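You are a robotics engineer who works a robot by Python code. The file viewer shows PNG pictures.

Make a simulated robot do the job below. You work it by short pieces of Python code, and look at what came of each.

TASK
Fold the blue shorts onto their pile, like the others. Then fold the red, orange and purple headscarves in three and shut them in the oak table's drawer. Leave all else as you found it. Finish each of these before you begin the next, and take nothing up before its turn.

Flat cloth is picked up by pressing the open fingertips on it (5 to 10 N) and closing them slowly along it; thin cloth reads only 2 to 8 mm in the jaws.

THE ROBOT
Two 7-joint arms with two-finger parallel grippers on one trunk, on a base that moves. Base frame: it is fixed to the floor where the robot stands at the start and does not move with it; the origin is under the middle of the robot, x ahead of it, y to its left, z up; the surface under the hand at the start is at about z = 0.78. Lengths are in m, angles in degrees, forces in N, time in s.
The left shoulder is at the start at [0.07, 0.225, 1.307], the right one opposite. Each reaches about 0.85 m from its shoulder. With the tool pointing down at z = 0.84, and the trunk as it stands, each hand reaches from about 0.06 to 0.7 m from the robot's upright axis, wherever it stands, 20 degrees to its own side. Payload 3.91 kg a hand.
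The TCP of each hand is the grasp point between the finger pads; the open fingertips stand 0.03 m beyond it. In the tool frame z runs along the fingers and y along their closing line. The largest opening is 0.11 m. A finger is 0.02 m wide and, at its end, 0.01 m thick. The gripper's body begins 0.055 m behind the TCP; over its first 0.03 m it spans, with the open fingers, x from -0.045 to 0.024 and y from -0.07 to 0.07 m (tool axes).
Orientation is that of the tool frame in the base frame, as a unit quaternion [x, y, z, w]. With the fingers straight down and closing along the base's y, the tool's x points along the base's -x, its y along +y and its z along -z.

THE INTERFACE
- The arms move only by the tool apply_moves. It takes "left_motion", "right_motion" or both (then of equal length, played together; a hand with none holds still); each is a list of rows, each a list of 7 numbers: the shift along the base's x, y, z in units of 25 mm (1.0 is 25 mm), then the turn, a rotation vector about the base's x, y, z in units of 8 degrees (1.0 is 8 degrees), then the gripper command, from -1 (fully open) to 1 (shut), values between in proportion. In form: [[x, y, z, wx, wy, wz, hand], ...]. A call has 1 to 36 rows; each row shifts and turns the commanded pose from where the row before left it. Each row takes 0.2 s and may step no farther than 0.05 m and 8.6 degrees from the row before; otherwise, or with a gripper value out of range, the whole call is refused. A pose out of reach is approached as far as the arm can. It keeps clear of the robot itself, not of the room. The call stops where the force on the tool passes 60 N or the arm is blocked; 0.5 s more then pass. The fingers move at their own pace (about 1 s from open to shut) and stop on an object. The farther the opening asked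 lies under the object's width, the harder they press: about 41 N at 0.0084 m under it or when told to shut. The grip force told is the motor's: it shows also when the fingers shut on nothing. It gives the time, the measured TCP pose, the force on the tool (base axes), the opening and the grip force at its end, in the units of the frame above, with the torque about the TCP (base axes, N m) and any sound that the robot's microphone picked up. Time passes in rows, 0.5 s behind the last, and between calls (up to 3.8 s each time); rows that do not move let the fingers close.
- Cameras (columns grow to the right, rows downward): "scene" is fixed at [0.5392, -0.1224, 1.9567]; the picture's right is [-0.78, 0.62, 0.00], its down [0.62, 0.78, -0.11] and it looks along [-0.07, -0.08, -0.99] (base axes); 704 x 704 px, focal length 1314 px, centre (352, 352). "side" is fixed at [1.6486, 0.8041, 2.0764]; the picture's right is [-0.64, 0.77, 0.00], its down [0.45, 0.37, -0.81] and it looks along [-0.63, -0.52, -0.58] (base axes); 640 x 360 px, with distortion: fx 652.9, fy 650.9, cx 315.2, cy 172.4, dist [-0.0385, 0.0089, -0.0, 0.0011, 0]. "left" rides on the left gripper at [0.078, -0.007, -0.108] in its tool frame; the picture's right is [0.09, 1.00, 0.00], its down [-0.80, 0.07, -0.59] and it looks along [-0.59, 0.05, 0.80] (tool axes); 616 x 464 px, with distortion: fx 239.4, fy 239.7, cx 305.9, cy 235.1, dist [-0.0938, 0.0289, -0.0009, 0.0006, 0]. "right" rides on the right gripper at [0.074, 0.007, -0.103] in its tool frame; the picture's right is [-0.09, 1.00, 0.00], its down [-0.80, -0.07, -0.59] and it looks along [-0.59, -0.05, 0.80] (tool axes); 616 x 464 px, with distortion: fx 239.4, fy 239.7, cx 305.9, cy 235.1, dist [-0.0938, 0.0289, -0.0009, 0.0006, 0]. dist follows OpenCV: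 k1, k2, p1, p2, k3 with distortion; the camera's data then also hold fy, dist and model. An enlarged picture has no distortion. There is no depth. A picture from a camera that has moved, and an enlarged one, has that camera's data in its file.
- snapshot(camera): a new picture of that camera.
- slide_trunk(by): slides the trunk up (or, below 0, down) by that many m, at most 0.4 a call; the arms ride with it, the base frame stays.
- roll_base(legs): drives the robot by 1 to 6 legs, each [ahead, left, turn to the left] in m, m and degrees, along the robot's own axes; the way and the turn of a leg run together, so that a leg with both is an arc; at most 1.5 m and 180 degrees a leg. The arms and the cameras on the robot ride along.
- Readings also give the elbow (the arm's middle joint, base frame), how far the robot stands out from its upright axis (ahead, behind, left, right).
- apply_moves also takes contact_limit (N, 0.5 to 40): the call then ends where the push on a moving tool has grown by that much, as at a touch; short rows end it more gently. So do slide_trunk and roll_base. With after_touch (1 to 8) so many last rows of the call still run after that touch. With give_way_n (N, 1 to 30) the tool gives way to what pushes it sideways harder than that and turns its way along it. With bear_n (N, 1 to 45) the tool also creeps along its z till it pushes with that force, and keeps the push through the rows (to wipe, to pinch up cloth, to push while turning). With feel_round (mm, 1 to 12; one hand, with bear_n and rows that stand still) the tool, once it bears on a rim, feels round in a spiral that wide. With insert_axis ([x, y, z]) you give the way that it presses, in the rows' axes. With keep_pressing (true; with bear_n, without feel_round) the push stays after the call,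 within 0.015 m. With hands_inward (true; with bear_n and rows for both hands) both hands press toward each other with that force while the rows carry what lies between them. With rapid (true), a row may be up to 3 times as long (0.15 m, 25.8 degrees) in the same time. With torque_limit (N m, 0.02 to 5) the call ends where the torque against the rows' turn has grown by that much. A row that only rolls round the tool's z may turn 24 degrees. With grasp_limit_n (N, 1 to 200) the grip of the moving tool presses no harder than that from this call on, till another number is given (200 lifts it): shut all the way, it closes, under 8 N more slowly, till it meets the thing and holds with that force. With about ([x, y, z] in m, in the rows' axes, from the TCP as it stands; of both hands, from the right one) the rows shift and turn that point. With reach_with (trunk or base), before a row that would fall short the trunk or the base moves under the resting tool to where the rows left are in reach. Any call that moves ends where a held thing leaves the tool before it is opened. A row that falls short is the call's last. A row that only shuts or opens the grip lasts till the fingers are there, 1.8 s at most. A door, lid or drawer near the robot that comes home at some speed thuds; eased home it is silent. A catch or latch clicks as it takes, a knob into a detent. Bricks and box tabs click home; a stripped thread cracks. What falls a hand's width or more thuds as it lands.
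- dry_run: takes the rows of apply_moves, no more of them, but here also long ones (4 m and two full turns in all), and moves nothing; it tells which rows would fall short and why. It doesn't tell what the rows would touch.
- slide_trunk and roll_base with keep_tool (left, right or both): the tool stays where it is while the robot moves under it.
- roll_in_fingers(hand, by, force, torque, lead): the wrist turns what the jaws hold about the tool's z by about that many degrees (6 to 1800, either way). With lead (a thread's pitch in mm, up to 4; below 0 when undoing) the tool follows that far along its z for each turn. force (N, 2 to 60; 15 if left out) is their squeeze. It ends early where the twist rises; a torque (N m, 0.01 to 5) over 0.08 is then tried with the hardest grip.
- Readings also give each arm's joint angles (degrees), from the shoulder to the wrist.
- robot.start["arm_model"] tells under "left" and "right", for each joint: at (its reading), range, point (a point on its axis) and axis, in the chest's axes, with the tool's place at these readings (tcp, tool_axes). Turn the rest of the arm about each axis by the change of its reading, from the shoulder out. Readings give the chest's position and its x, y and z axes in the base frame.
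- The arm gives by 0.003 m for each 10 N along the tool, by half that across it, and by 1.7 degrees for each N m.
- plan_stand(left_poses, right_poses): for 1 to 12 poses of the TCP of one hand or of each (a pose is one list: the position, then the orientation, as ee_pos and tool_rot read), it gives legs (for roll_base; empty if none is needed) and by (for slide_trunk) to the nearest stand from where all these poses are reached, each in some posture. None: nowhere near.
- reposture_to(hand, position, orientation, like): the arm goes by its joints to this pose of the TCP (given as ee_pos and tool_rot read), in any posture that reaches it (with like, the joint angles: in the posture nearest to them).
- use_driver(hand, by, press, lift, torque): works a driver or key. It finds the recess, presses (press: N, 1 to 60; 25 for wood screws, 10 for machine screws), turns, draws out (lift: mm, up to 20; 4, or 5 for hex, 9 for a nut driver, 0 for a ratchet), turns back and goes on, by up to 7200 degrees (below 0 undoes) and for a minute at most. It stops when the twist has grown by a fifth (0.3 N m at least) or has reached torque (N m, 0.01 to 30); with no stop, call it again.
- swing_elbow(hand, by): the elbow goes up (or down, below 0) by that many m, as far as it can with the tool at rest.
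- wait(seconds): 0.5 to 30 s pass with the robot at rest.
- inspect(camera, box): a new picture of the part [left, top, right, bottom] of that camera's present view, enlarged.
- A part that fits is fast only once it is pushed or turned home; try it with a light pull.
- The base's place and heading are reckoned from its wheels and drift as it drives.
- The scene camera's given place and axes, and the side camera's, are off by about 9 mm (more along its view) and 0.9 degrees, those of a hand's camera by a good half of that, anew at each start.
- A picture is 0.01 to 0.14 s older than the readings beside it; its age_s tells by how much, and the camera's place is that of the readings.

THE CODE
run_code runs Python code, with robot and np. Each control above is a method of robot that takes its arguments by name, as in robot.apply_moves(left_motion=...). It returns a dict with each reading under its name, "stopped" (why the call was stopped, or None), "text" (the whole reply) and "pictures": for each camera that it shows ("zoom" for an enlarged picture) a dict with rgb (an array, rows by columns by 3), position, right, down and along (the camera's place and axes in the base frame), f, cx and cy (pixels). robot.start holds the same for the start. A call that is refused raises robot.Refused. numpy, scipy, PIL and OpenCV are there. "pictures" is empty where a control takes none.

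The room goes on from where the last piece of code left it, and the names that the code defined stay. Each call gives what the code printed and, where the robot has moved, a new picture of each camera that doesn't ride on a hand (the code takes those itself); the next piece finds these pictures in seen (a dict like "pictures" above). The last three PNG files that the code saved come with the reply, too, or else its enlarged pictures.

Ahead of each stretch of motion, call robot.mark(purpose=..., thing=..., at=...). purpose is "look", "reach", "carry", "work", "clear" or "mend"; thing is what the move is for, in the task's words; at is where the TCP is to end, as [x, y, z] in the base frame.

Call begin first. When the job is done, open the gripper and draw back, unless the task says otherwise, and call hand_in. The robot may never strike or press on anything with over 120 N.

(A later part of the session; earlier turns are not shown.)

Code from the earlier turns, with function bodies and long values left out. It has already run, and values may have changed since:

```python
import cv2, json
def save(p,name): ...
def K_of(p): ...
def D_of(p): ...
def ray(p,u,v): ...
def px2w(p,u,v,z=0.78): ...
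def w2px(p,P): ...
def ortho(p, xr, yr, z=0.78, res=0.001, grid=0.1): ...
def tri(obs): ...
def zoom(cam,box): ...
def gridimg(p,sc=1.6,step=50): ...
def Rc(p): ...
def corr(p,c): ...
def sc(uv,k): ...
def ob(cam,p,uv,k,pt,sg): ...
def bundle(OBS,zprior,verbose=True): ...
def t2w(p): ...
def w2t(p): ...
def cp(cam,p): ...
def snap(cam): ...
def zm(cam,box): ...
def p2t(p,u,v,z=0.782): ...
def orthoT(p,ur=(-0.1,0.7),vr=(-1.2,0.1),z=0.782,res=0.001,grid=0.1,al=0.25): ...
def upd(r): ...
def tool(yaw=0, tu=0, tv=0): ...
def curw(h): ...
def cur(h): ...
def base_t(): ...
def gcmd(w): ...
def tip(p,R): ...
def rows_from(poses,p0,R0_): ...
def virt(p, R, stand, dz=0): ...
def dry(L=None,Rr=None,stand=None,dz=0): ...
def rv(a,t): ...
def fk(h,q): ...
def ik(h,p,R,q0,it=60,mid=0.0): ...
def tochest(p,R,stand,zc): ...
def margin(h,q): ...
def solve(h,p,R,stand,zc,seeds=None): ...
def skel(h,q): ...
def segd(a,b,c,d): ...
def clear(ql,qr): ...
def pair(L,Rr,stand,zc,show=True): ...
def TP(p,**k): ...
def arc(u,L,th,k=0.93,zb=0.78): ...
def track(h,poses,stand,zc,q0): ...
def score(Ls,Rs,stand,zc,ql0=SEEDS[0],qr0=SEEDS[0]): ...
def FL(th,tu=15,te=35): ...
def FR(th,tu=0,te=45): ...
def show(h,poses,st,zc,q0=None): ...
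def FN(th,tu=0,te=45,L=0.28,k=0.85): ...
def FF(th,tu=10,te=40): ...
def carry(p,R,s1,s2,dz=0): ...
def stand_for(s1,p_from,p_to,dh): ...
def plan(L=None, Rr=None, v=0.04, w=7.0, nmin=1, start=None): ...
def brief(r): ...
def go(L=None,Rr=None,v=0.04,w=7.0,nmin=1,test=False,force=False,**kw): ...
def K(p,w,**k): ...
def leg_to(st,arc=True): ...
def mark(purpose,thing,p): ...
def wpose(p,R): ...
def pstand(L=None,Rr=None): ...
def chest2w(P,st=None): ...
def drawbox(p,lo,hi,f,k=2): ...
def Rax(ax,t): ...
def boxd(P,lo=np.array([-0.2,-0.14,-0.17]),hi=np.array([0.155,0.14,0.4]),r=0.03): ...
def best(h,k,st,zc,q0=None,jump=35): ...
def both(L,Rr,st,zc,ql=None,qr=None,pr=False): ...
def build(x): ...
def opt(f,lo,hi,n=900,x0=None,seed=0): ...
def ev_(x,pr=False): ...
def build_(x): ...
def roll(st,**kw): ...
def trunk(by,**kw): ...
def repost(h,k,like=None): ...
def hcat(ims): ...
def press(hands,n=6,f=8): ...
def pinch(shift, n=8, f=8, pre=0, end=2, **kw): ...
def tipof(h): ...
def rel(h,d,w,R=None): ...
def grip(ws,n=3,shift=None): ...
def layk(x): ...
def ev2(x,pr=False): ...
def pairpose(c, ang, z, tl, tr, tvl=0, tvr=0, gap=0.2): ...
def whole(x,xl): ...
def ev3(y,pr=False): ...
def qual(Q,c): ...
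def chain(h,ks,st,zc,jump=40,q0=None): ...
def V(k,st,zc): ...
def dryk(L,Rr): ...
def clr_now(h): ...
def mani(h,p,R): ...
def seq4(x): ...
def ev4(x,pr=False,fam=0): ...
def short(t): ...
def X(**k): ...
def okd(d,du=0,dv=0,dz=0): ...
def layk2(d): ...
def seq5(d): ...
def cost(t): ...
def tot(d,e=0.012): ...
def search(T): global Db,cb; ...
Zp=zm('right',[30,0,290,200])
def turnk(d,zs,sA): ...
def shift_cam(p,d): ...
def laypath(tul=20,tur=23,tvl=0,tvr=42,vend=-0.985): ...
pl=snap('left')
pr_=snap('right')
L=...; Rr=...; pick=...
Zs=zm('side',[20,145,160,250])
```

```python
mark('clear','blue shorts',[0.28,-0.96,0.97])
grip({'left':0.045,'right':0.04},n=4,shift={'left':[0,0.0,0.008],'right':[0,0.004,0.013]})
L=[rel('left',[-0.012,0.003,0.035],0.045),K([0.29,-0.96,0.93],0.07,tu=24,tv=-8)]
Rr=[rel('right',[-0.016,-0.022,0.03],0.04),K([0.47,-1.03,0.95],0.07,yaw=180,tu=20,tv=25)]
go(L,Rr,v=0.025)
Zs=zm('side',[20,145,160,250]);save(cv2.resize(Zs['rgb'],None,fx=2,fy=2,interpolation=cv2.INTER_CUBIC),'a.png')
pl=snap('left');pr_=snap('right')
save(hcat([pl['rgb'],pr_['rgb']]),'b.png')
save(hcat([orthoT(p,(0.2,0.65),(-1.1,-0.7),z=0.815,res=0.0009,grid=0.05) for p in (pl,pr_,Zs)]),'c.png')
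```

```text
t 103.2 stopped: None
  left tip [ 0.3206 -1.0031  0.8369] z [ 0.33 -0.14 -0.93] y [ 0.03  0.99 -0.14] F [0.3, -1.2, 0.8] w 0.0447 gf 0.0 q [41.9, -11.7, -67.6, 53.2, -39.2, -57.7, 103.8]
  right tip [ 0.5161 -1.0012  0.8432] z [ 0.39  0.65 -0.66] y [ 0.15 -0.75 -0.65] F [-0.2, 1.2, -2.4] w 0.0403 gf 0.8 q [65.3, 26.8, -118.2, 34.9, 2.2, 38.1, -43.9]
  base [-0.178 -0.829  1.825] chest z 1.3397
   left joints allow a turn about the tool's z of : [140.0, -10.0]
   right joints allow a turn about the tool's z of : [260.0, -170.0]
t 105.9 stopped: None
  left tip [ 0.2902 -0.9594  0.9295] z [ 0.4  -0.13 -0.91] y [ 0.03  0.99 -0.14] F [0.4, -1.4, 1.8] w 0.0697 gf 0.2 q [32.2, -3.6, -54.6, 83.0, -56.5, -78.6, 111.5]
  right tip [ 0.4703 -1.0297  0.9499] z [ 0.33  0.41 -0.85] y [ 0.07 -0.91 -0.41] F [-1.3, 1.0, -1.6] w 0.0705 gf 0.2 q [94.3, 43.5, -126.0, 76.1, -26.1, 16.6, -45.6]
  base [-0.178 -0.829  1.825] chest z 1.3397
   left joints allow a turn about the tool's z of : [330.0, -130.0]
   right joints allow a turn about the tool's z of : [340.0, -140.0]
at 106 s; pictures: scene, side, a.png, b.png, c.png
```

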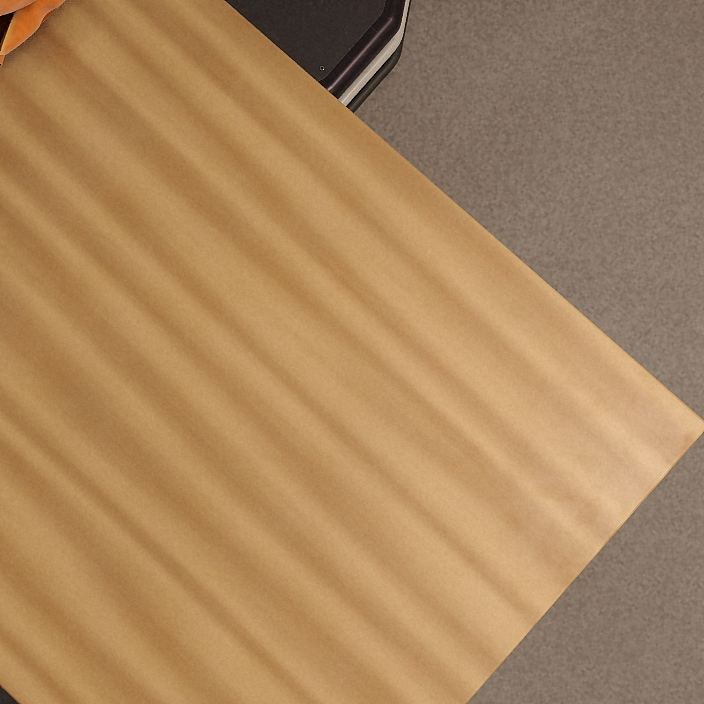

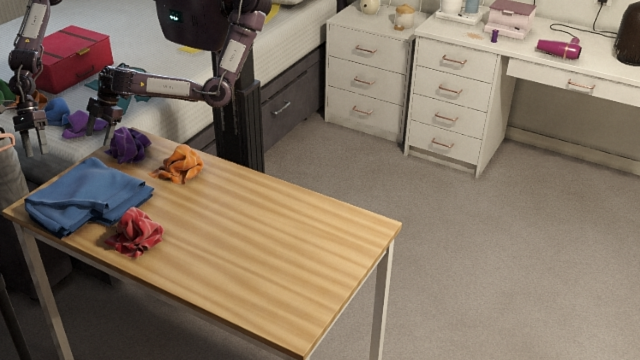

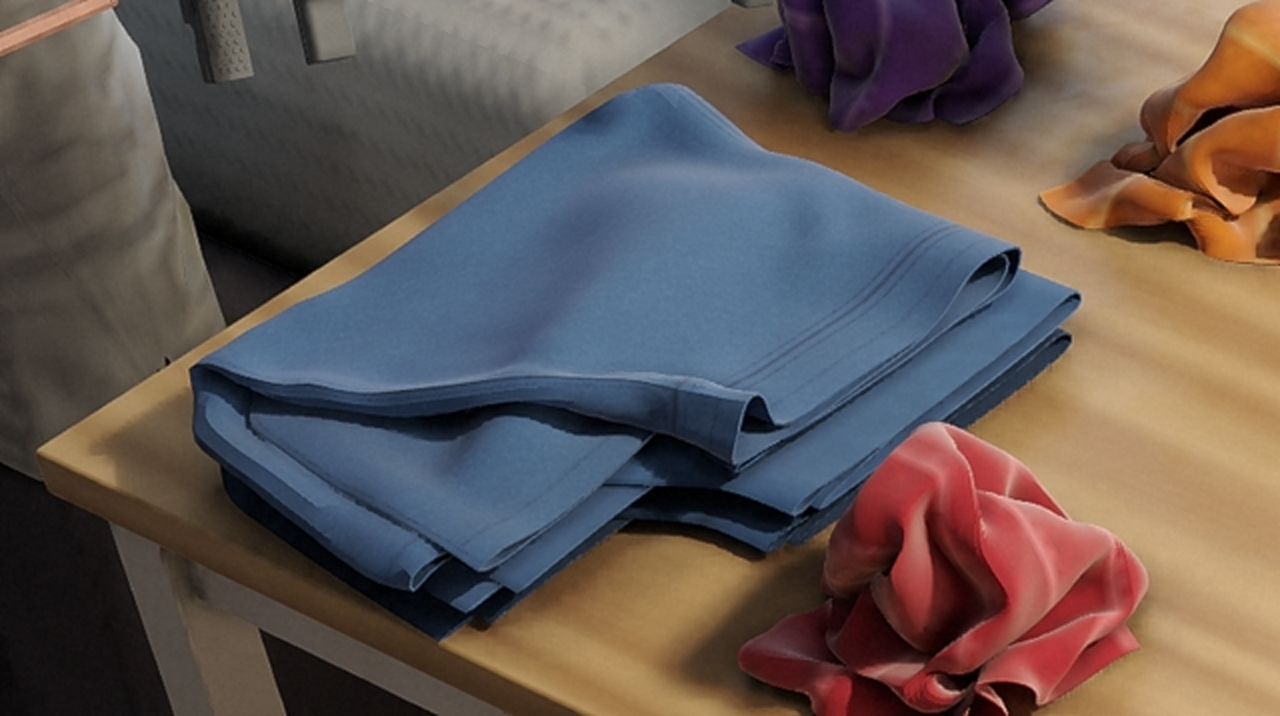

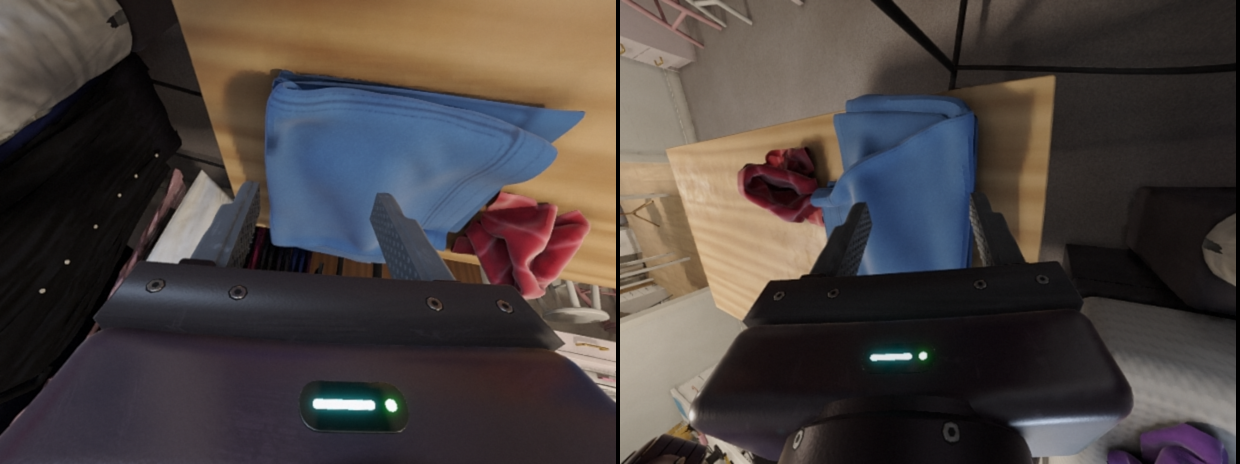

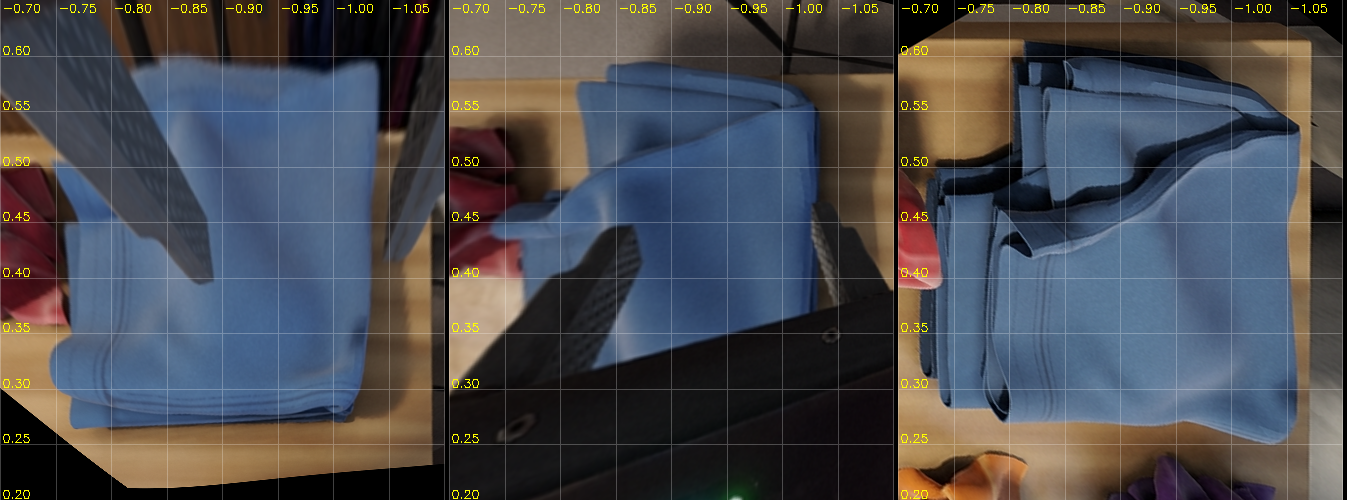

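```python
Zs_=shift_cam(Zs,[0,0.01,0])
for nme,o in [('near fold corner',[(Zs_,*sc((680,88),2)),(pl,285,86)]),('waist curl',[(Zs_,*sc((755,395),2)),(pr_,193,198)]),('waist centre',[(Zs_,*sc((1015,250),2)),(pl,555,150)]),('far fold corner',[(Zs_,*sc((195,365),2)),(pr_,352,113)]),('hem corner',[(Zs_,*sc((493,571),2)),(pr_,216,116)]),('pile corner',[(Zs_,*sc((1080,297),2)),(pl,584,113)])]:
    Xp,e=tri(o);print(nme,w2t(Xp).round(3),e)
save(cv2.resize(zm('left',[240,50,600,280])['rgb'],None,fx=2,fy=2,interpolation=cv2.INTER_CUBIC),'a.png')
save(cv2.resize(zm('right',[170,70,400,280])['rgb'],None,fx=2,fy=2,interpolation=cv2.INTER_CUBIC),'b.png')
```

```text
near fold corner [ 0.273 -1.001  0.835] [array([-0.2, -0.1]), array([ 0.3, -0.2])]
waist curl [ 0.45  -0.778  0.843] [array([-4. ,  4.3]), array([-1.4,  3. ])]
waist centre [ 0.289 -0.769  0.83 ] [array([-1.1,  0.4]), array([ 1.9, -0.6])]
far fold corner [ 0.55  -1.03   0.832] [array([-3.7,  1. ]), array([-1.6,  2.9])]
hem corner [ 0.572 -0.82   0.815] [array([-3. ,  1.7]), array([-0.7,  1.9])]
pile corner [ 0.272 -0.749  0.799] [array([-1.5,  0.7]), array([ 3.2, -1.2])]
at 106 s; pictures: a.png, b.png
```

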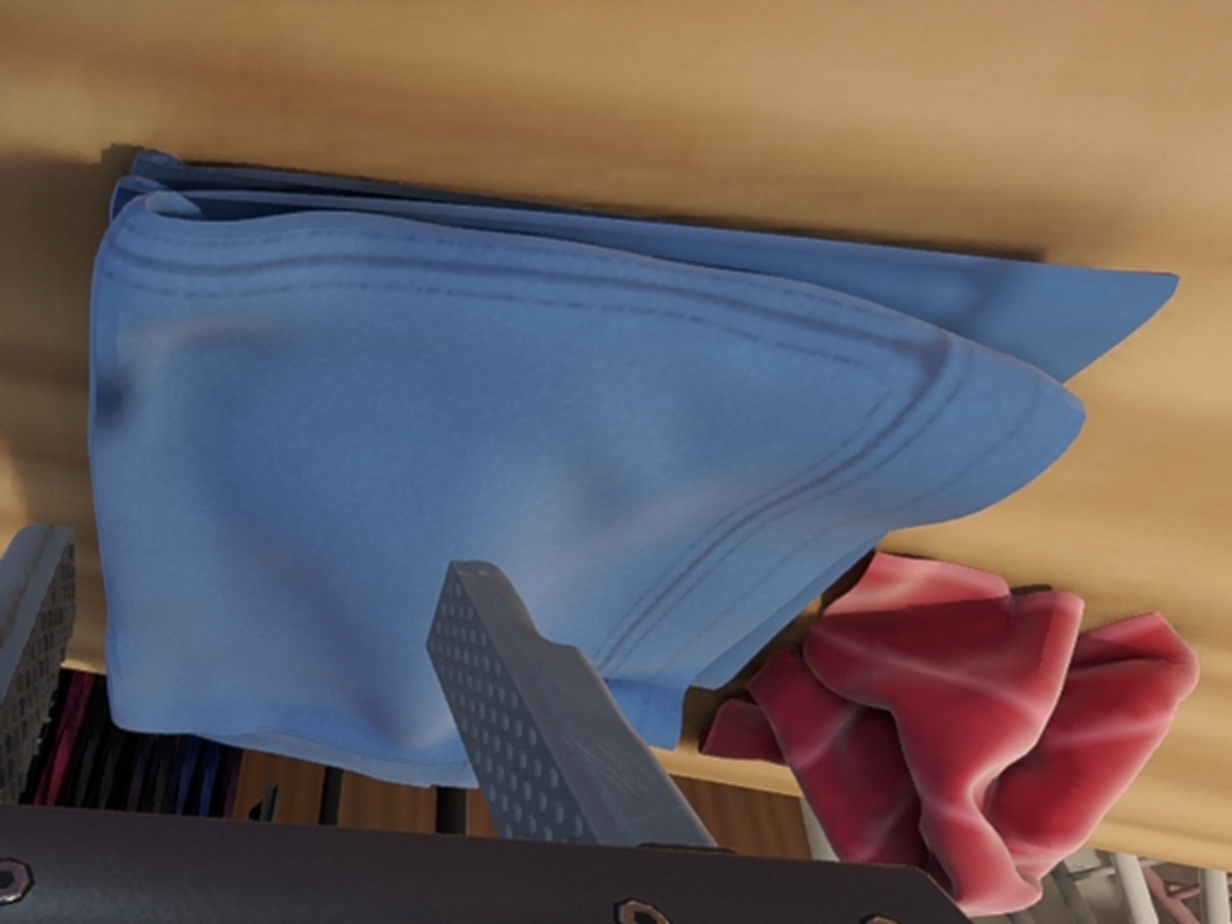

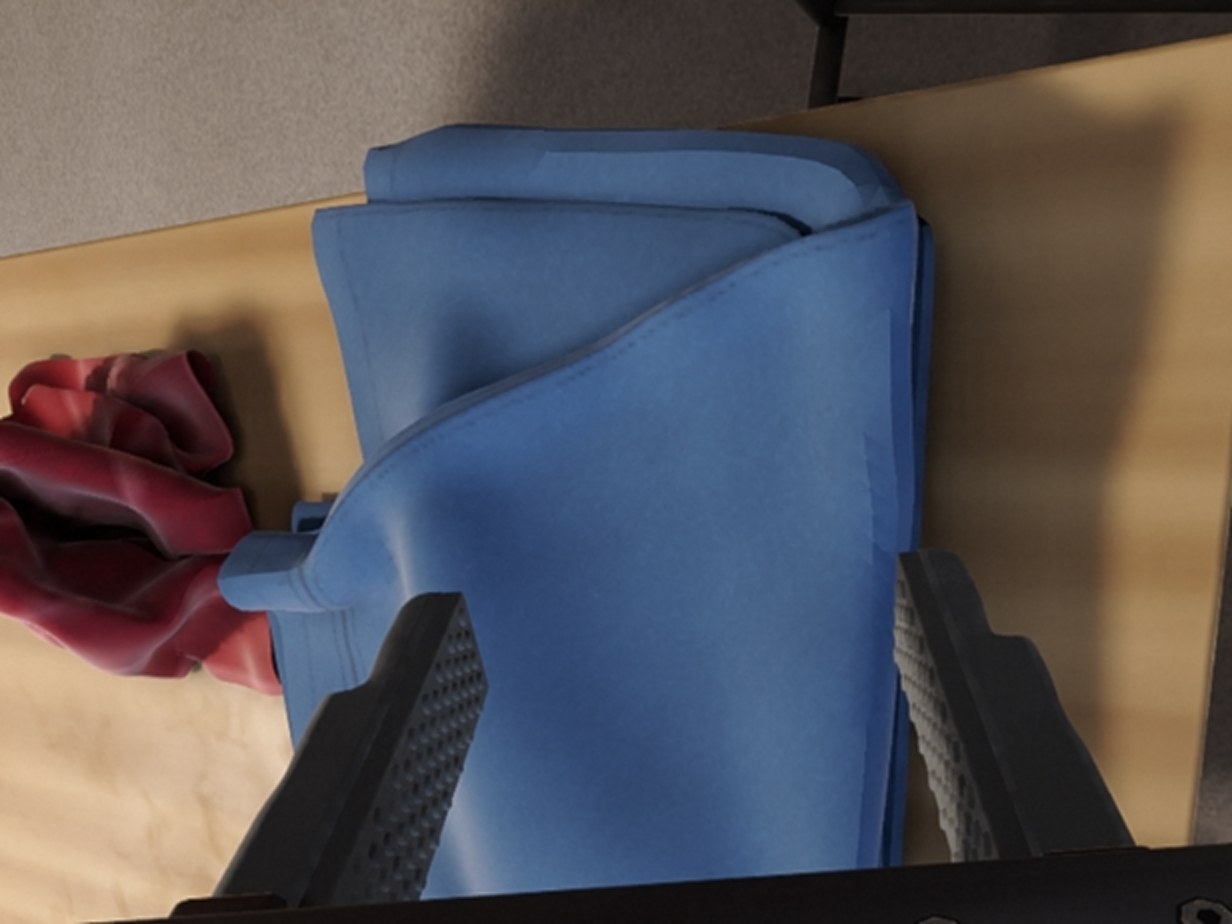

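```python
def big(p,k=2): return cv2.resize(p['rgb'],None,fx=k,fy=k,interpolation=cv2.INTER_CUBIC)
VR=[]
z1=zm('left',[440,180,600,305]);z2=zm('right',[105,135,225,235]);z3=zm('side',[95,200,175,265])
save(big(z1),'a.png');save(big(z2),'b.png');save(big(z3),'c.png')
```

```text
at 106 s; pictures: a.png, b.png, c.png
```

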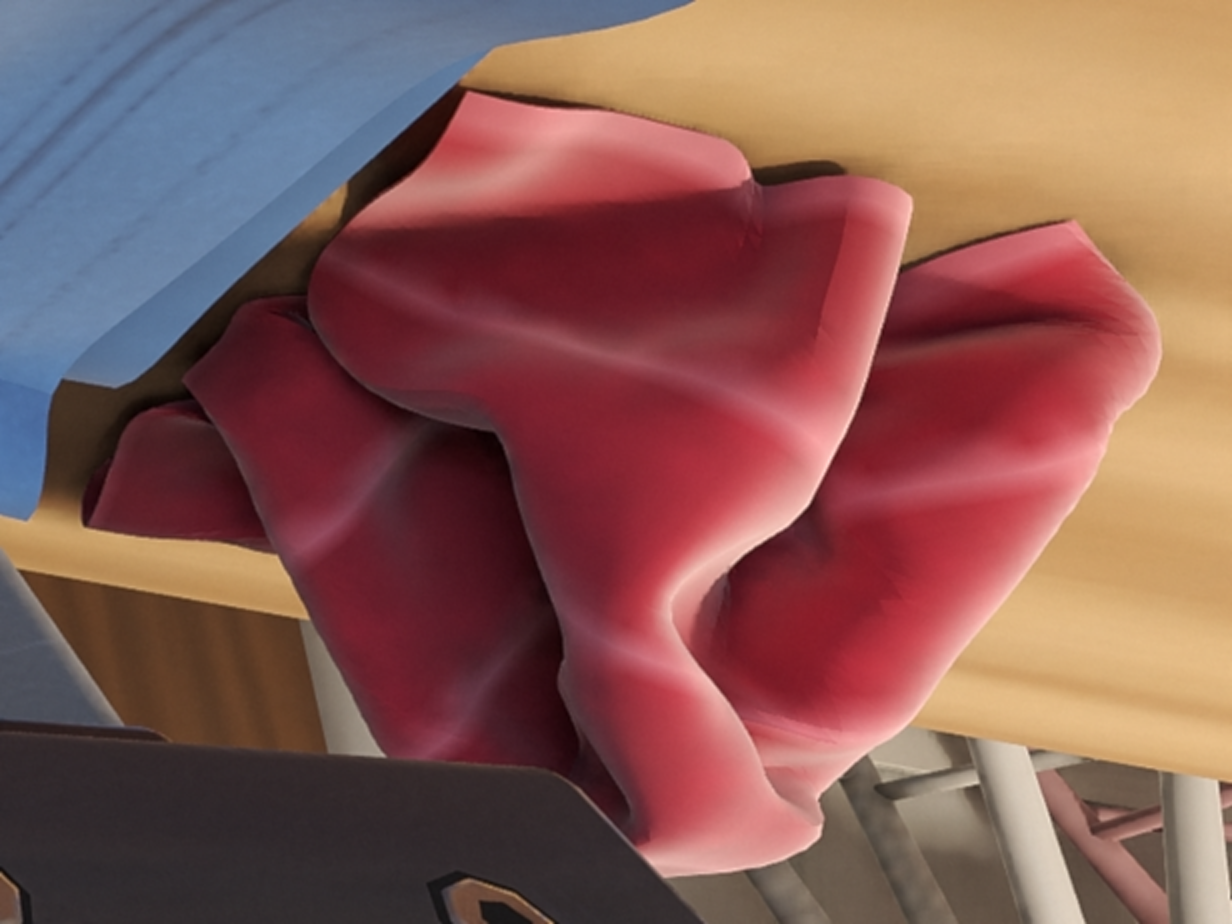

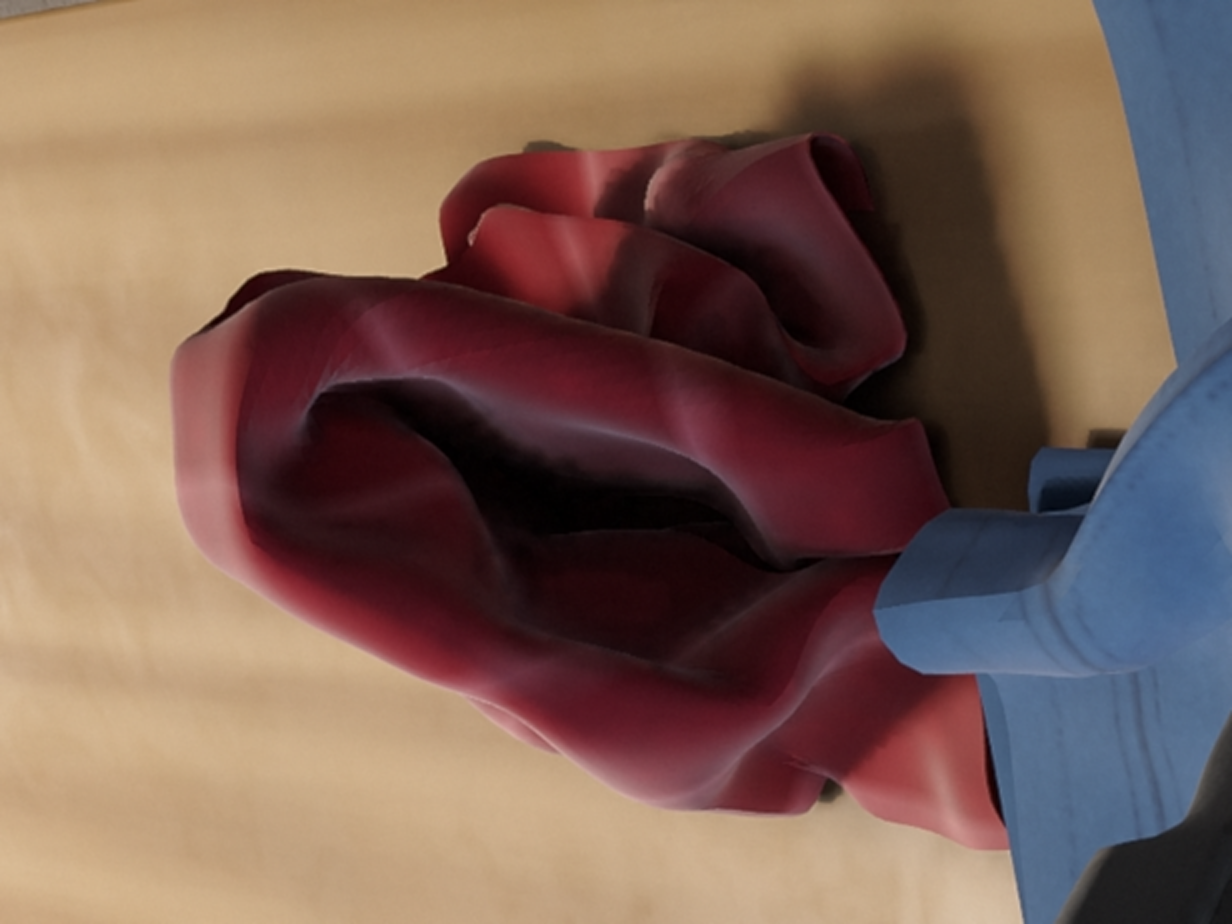

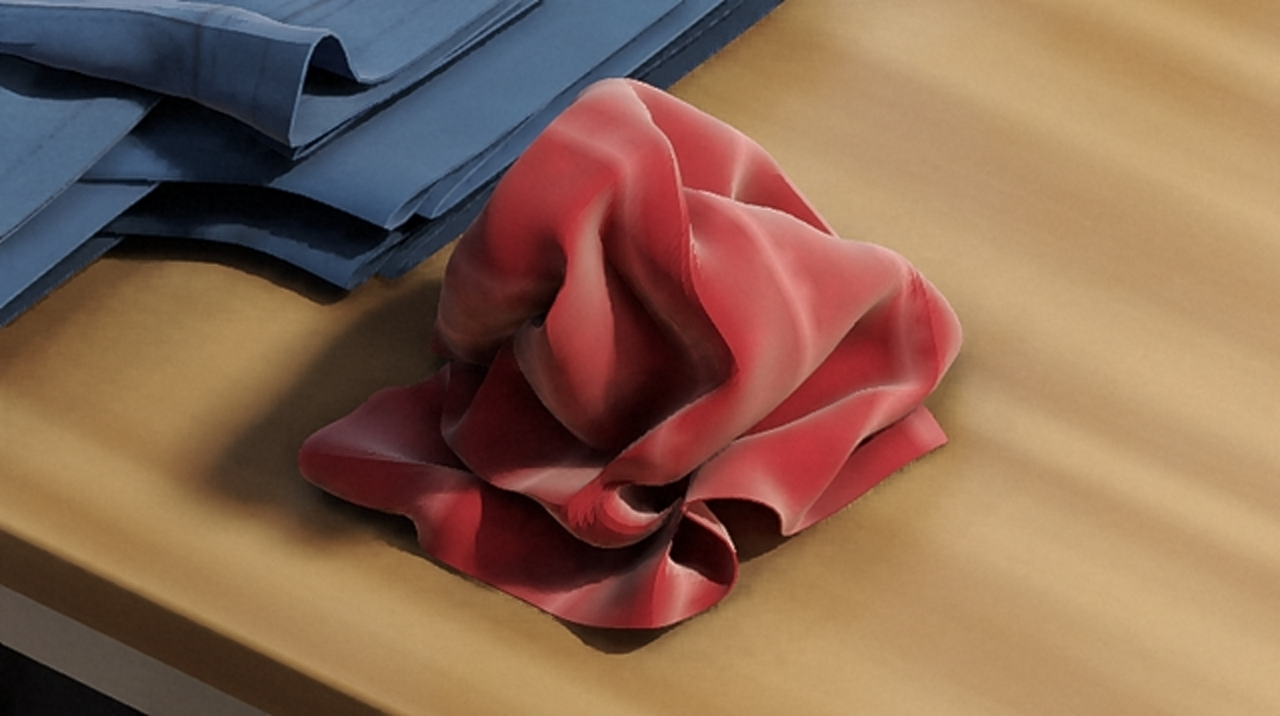

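```python
print('A',p2t(z1,*sc((467,92),2),.783),'B',p2t(cp('side',zoom('side',[95,200,175,265])),*sc((947,442),2),.782),p2t(Zp,*sc((705,895),2),.782),'A',p2t(Zp,*sc((695,337),2),.783))
mark('reach','red headscarf',[0.42,-0.55,0.90])
roll((-0.21,-0.58,0))
L=[K([0.33,-0.60,0.93],0.05,yaw=0,tu=15,tv=-12),K([0.40,-0.53,0.895],0.03,yaw=20,tu=10,tv=-18)]
Rr=[K([0.40,-0.76,0.94],0.05,yaw=180,tu=10,tv=15),K([0.385,-0.735,0.90],0.03,yaw=180,tu=5,tv=10)]
go(L,Rr,test=True)
```

```text
A [ 0.3879617  -0.72929019  0.783     ] B [ 0.43852441 -0.58006785  0.782     ] [ 0.43406653 -0.58060203  0.782     ] A [ 0.38724224 -0.73052165  0.783     ]
t 107.6 stopped: None
  left tip [ 0.2531 -0.7161  0.9307] z [ 0.4  -0.15 -0.9 ] y [ 0.06  0.99 -0.14] F [-0.1, -1.3, 2.0] w 0.0697 gf 0.1 q [32.3, -3.7, -54.7, 82.8, -56.3, -78.5, 111.5]
  right tip [ 0.431  -0.7915  0.951 ] z [ 0.34  0.4  -0.85] y [ 0.04 -0.91 -0.41] F [-1.7, 0.8, 0.1] w 0.0705 gf 0.1 q [94.3, 43.5, -126.0, 76.0, -26.1, 16.7, -45.7]
  base [-0.215 -0.572 -0.075] chest z 1.3397
rows 9 DRY: every row is in reach
at 108 s; pictures: scene, side, 784_zoom.png
```

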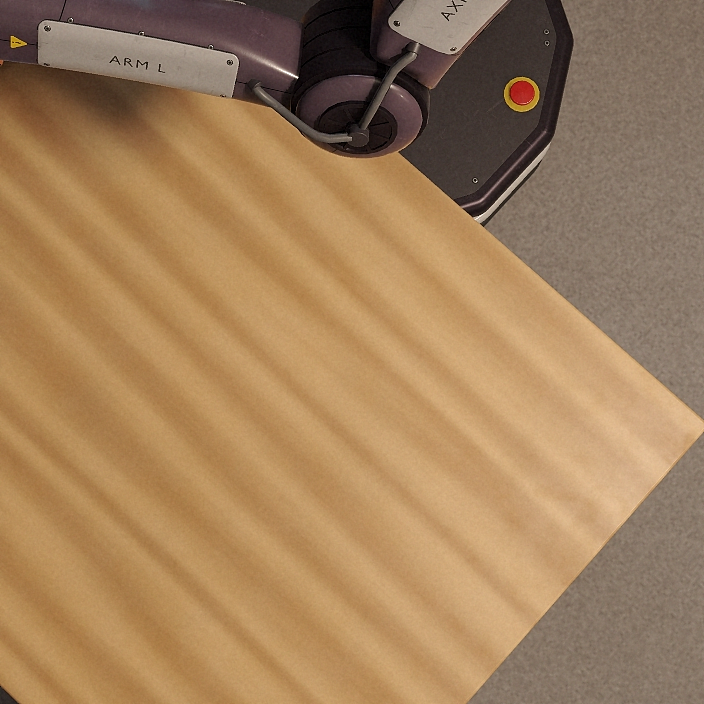

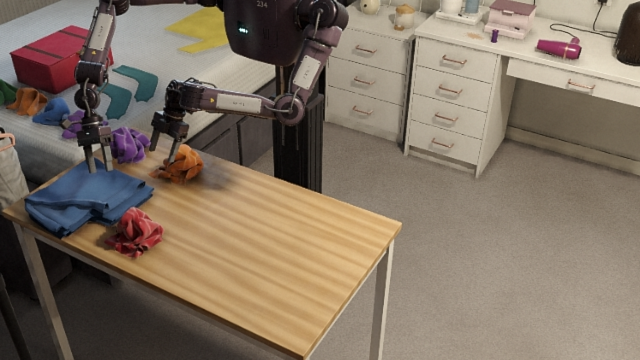

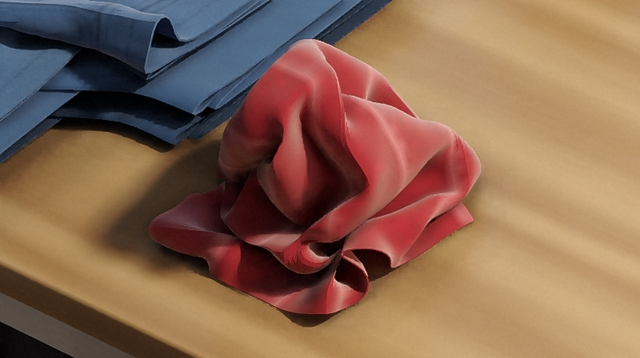

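```python
def zoomat(cam,P,half=0.11,asp=0.75):
    p=snap(cam);c=t2w(P);uv=w2px(p,c);dist=(c-p['position'])@p['along'];r=max(half/dist*p['f'],35);H,W=p['rgb'].shape[:2]
    box=[max(0,uv[0]-r),max(0,uv[1]-r*asp),min(W,uv[0]+r),min(H,uv[1]+r*asp)]
    return zm(cam,box)
z1=zoomat('left',[0.45,-0.65,0.81],0.13);z2=zoomat('right',[0.45,-0.66,0.81],0.14)
save(big(z1),'a.png');save(big(z2),'b.png')
```

```text
at 108 s; pictures: a.png, b.png
```

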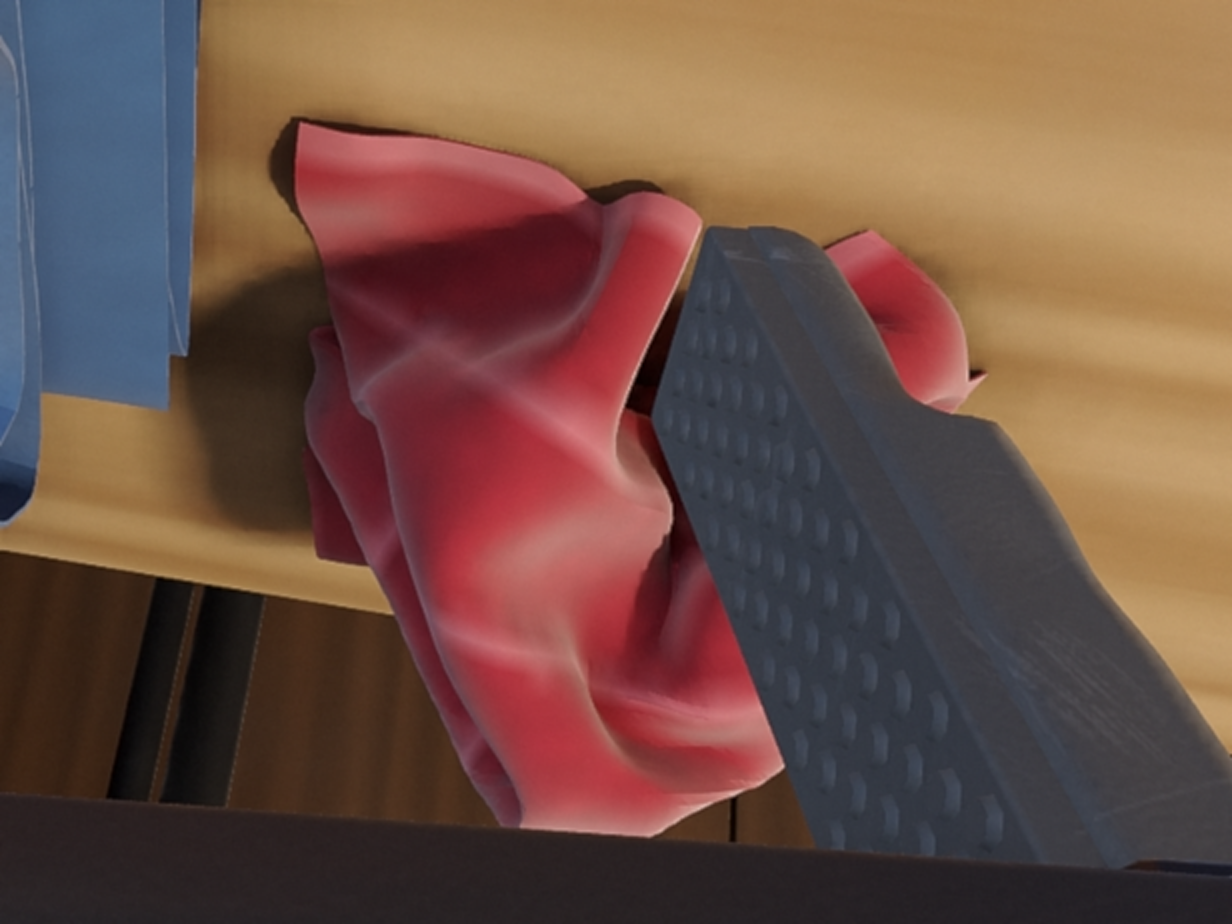

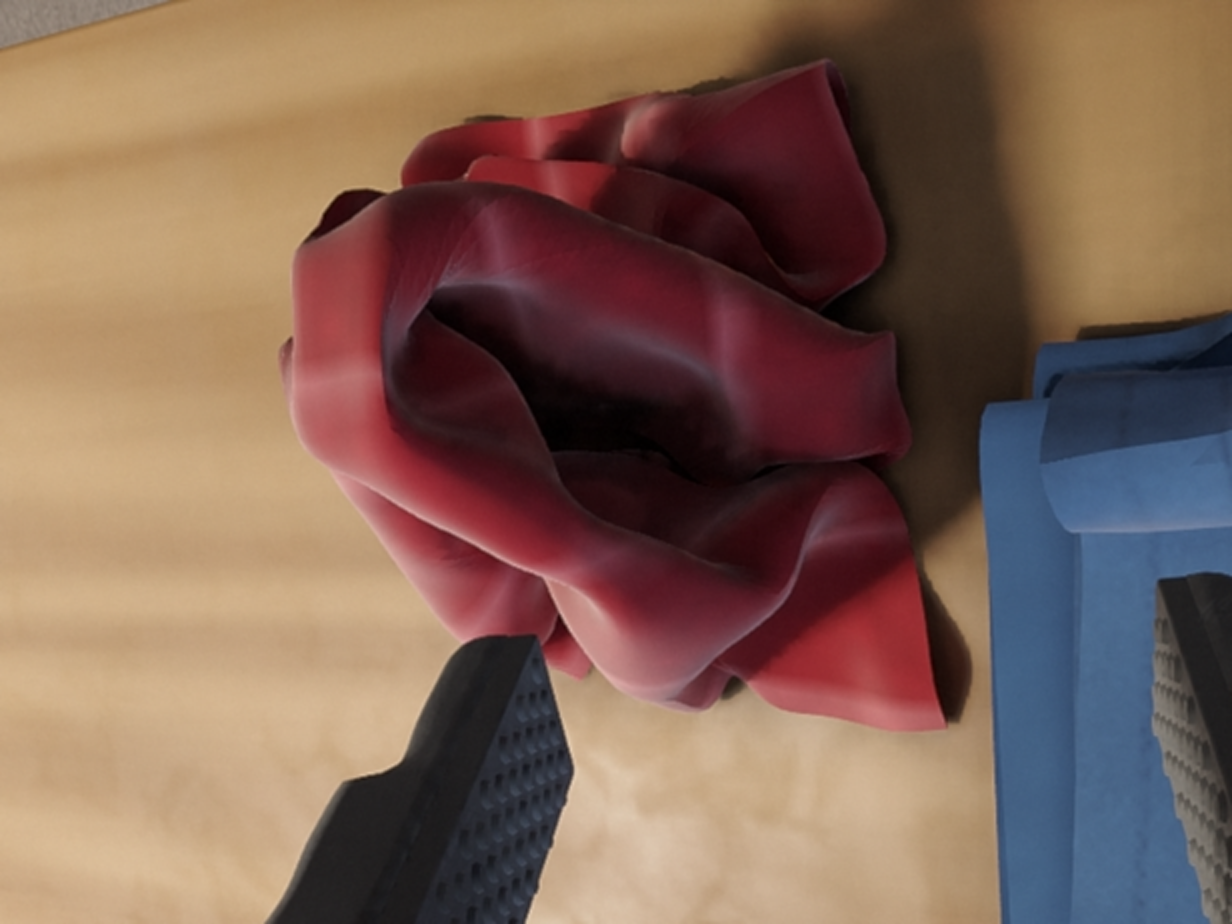

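```python
L=[K([0.31,-0.62,0.91],0.06,yaw=5,tu=18,tv=-12),K([0.385,-0.545,0.865],0.06,yaw=25,tu=12,tv=-15)]
Rr=[K([0.41,-0.765,0.93],0.05,yaw=180,tu=12,tv=15),K([0.39,-0.735,0.895],0.04,yaw=180,tu=5,tv=8)]
go(L,Rr,v=0.03)
z1=zoomat('left',[0.435,-0.61,0.80],0.09);z2=zoomat('right',[0.42,-0.68,0.80],0.11)
save(big(z1),'a.png');save(big(z2),'b.png');save(snap('left'),'c.png')
```

```text
t 110.4 stopped: None
  left tip [ 0.3855 -0.5479  0.8642] z [ 0.2  -0.26 -0.94] y [-0.39  0.87 -0.32] F [-0.7, -1.0, 2.5] w 0.0616 gf 0.1 q [35.9, 4.1, -24.4, 58.8, -59.9, -58.6, 105.6]
  right tip [ 0.3906 -0.7378  0.894 ] z [ 0.09  0.14 -0.99] y [ 0.   -0.99 -0.14] F [-0.8, -0.7, -1.0] w 0.0413 gf 0.1 q [90.8, 22.8, -126.3, 65.8, -46.8, 16.1, -40.2]
  base [-0.215 -0.572 -0.075] chest z 1.3399
   left joints allow a turn about the tool's z of : [360.0, -90.0]
   right joints allow a turn about the tool's z of : [250.0, -140.0]
at 110 s; pictures: scene, side, a.png, b.png, c.png
```

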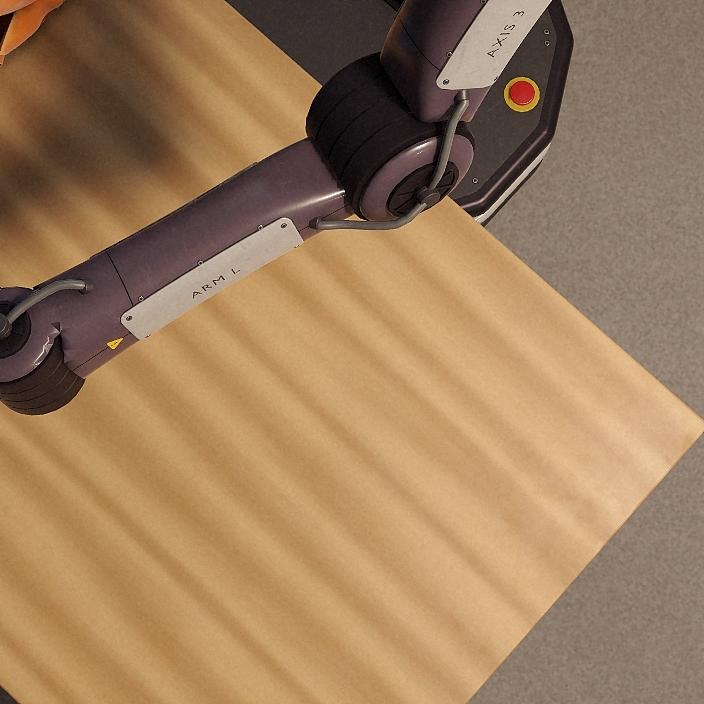

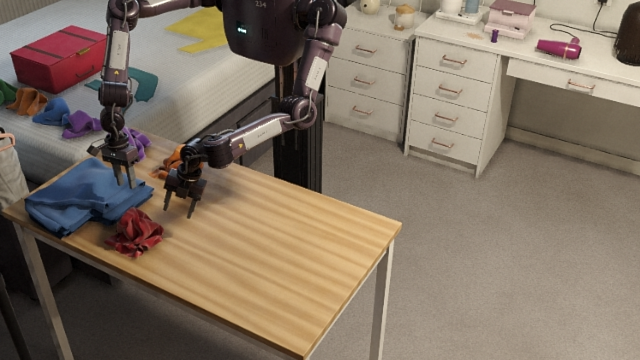

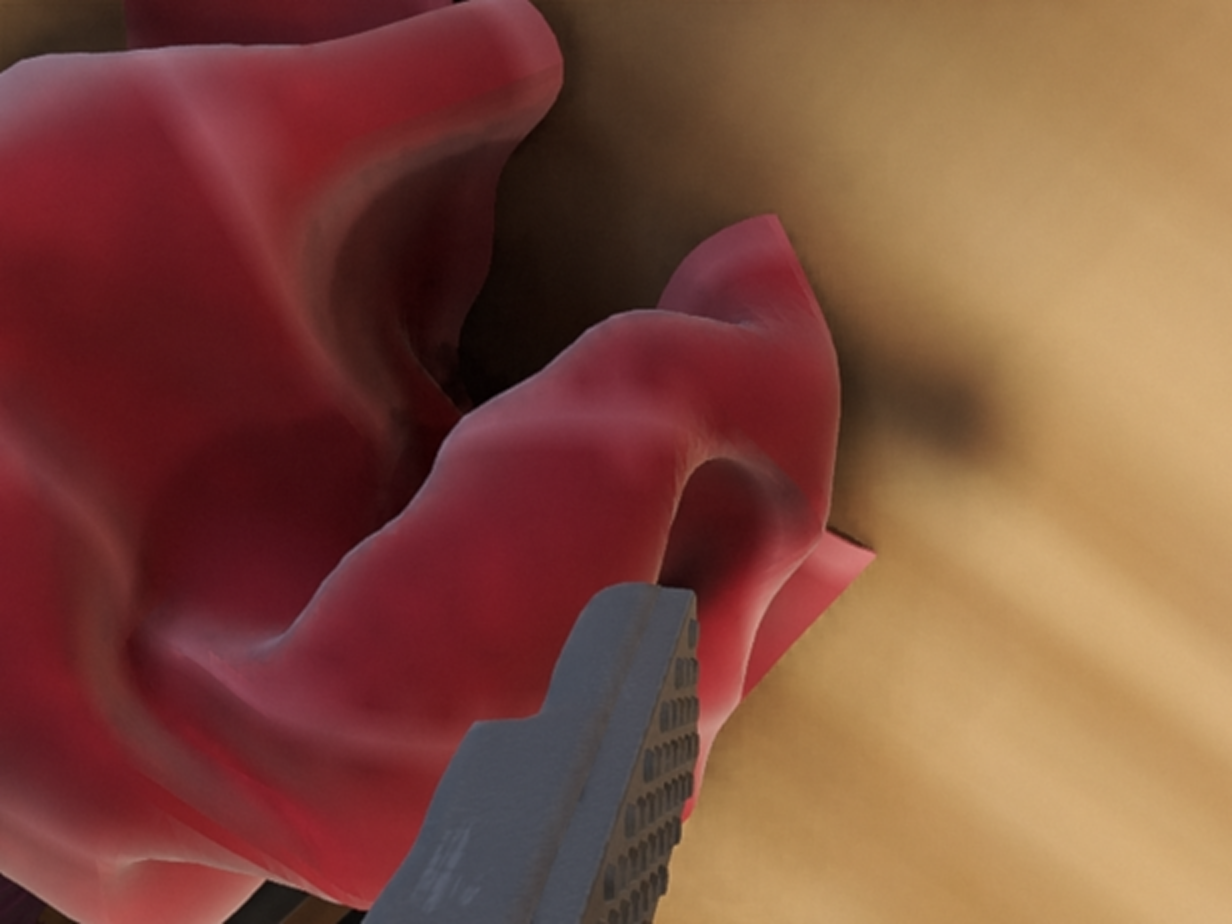

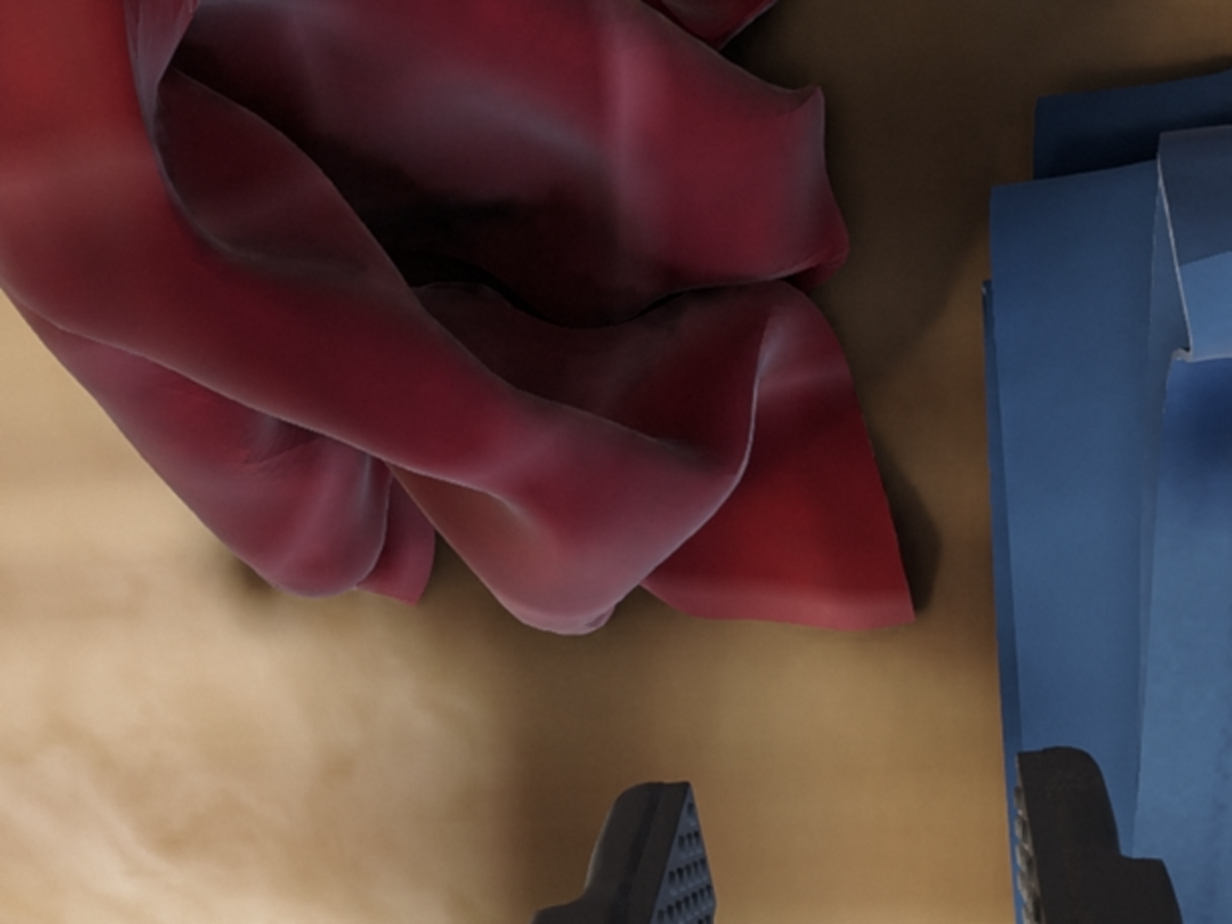

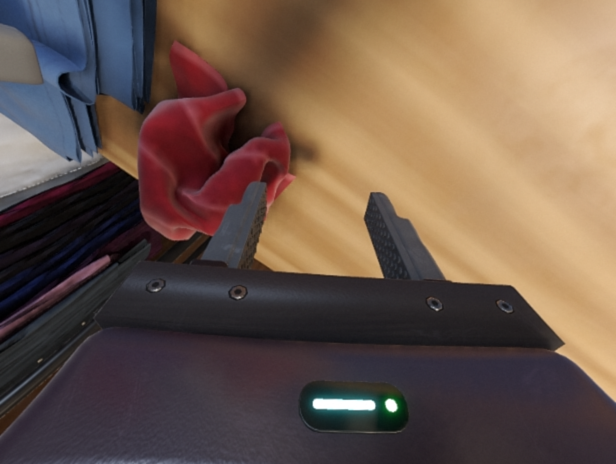

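```python
print('A',p2t(z2,*sc((914,620),2),.786),'edge',p2t(z2,*sc((870,430),2),.787),'strip',p2t(z2,*sc((700,617),2),.782),'pile edge',p2t(z2,*sc((997,620),2),.80))
print(tri([(z2,*sc((914,620),2)),(snap('left'),174,42)]));print(w2t(tri([(z2,*sc((914,620),2)),(snap('left'),174,42)])[0]))
```

```text
A [ 0.38833437 -0.72890689  0.786     ] edge [ 0.4256912  -0.72349572  0.787     ] strip [ 0.38989821 -0.68157677  0.782     ] pile edge [ 0.39165667 -0.74747622  0.8       ]
(array([ 0.77299971, -0.62275974,  0.78217762]), [array([-1.8, -2.4]), array([-0.7, -1.8])])
[ 0.38828163 -0.72759025  0.78217762]
at 110 s; pictures: none, as the robot has not moved
```

```python
mark('reach','red headscarf',[0.398,-0.71,0.811])
go([K([0.36,-0.47,0.89],0.08,yaw=15,tu=15,tv=-15),K([0.33,-0.40,0.92],0.09,yaw=5,tu=18,tv=-15)],[K([0.397,-0.711,0.83],0.03,yaw=180,tu=5,tv=2),K([0.400,-0.7095,0.787],0.029,yaw=180,tu=5)],v=0.022)
pinch({'right':[0,0.006,0]},n=4,pre=5,end=2,f=8)
save(big(zm('right',[200,130,400,280]),1.5),'a.png')
```

```text
t 113.5 stopped: None
  left tip [ 0.3299 -0.4002  0.9198] z [ 0.31 -0.25 -0.92] y [-0.04  0.96 -0.28] F [0.9, -0.2, 1.1] w 0.0887 gf 0.0 q [24.7, 30.9, -21.1, 91.4, -78.0, -44.6, 106.3]
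  right tip [ 0.3997 -0.7101  0.787 ] z [ 0.09  0.   -1.  ] y [ 0.01 -1.   -0.  ] F [0.0, -0.1, -0.4] w 0.0294 gf 0.0 q [72.3, 2.8, -126.7, 33.3, -48.6, 15.0, -46.4]
  base [-0.215 -0.572 -0.075] chest z 1.3394
   left joints allow a turn about the tool's z of : [300.0, -70.0]
   right joints allow a turn about the tool's z of : [360.0, -140.0]
t 116.5 stopped: None
  left tip [ 0.3301 -0.4003  0.92  ] z [ 0.31 -0.25 -0.92] y [-0.04  0.96 -0.28] F [1.7, -2.3, 1.2] w 0.0887 gf 0.1 q [24.9, 30.8, -21.1, 91.1, -77.9, -44.6, 106.2]
  right tip [ 0.4027 -0.7047  0.7825] z [ 0.09 -0.   -1.  ] y [ 0.01 -1.    0.  ] F [1.5, 0.1, 7.2] w 0.0016 gf 40.9 q [70.4, -0.7, -128.3, 27.2, -48.6, 17.6, -47.0]
  base [-0.215 -0.572 -0.075] chest z 1.3394
   left_mean force : [1.78, -2.13, 1.04]
   right_mean force : [1.08, -1.24, 9.17]
   right joints allow a turn about the tool's z of : [240.0, -140.0]
at 116 s; pictures: scene, side, a.png
```

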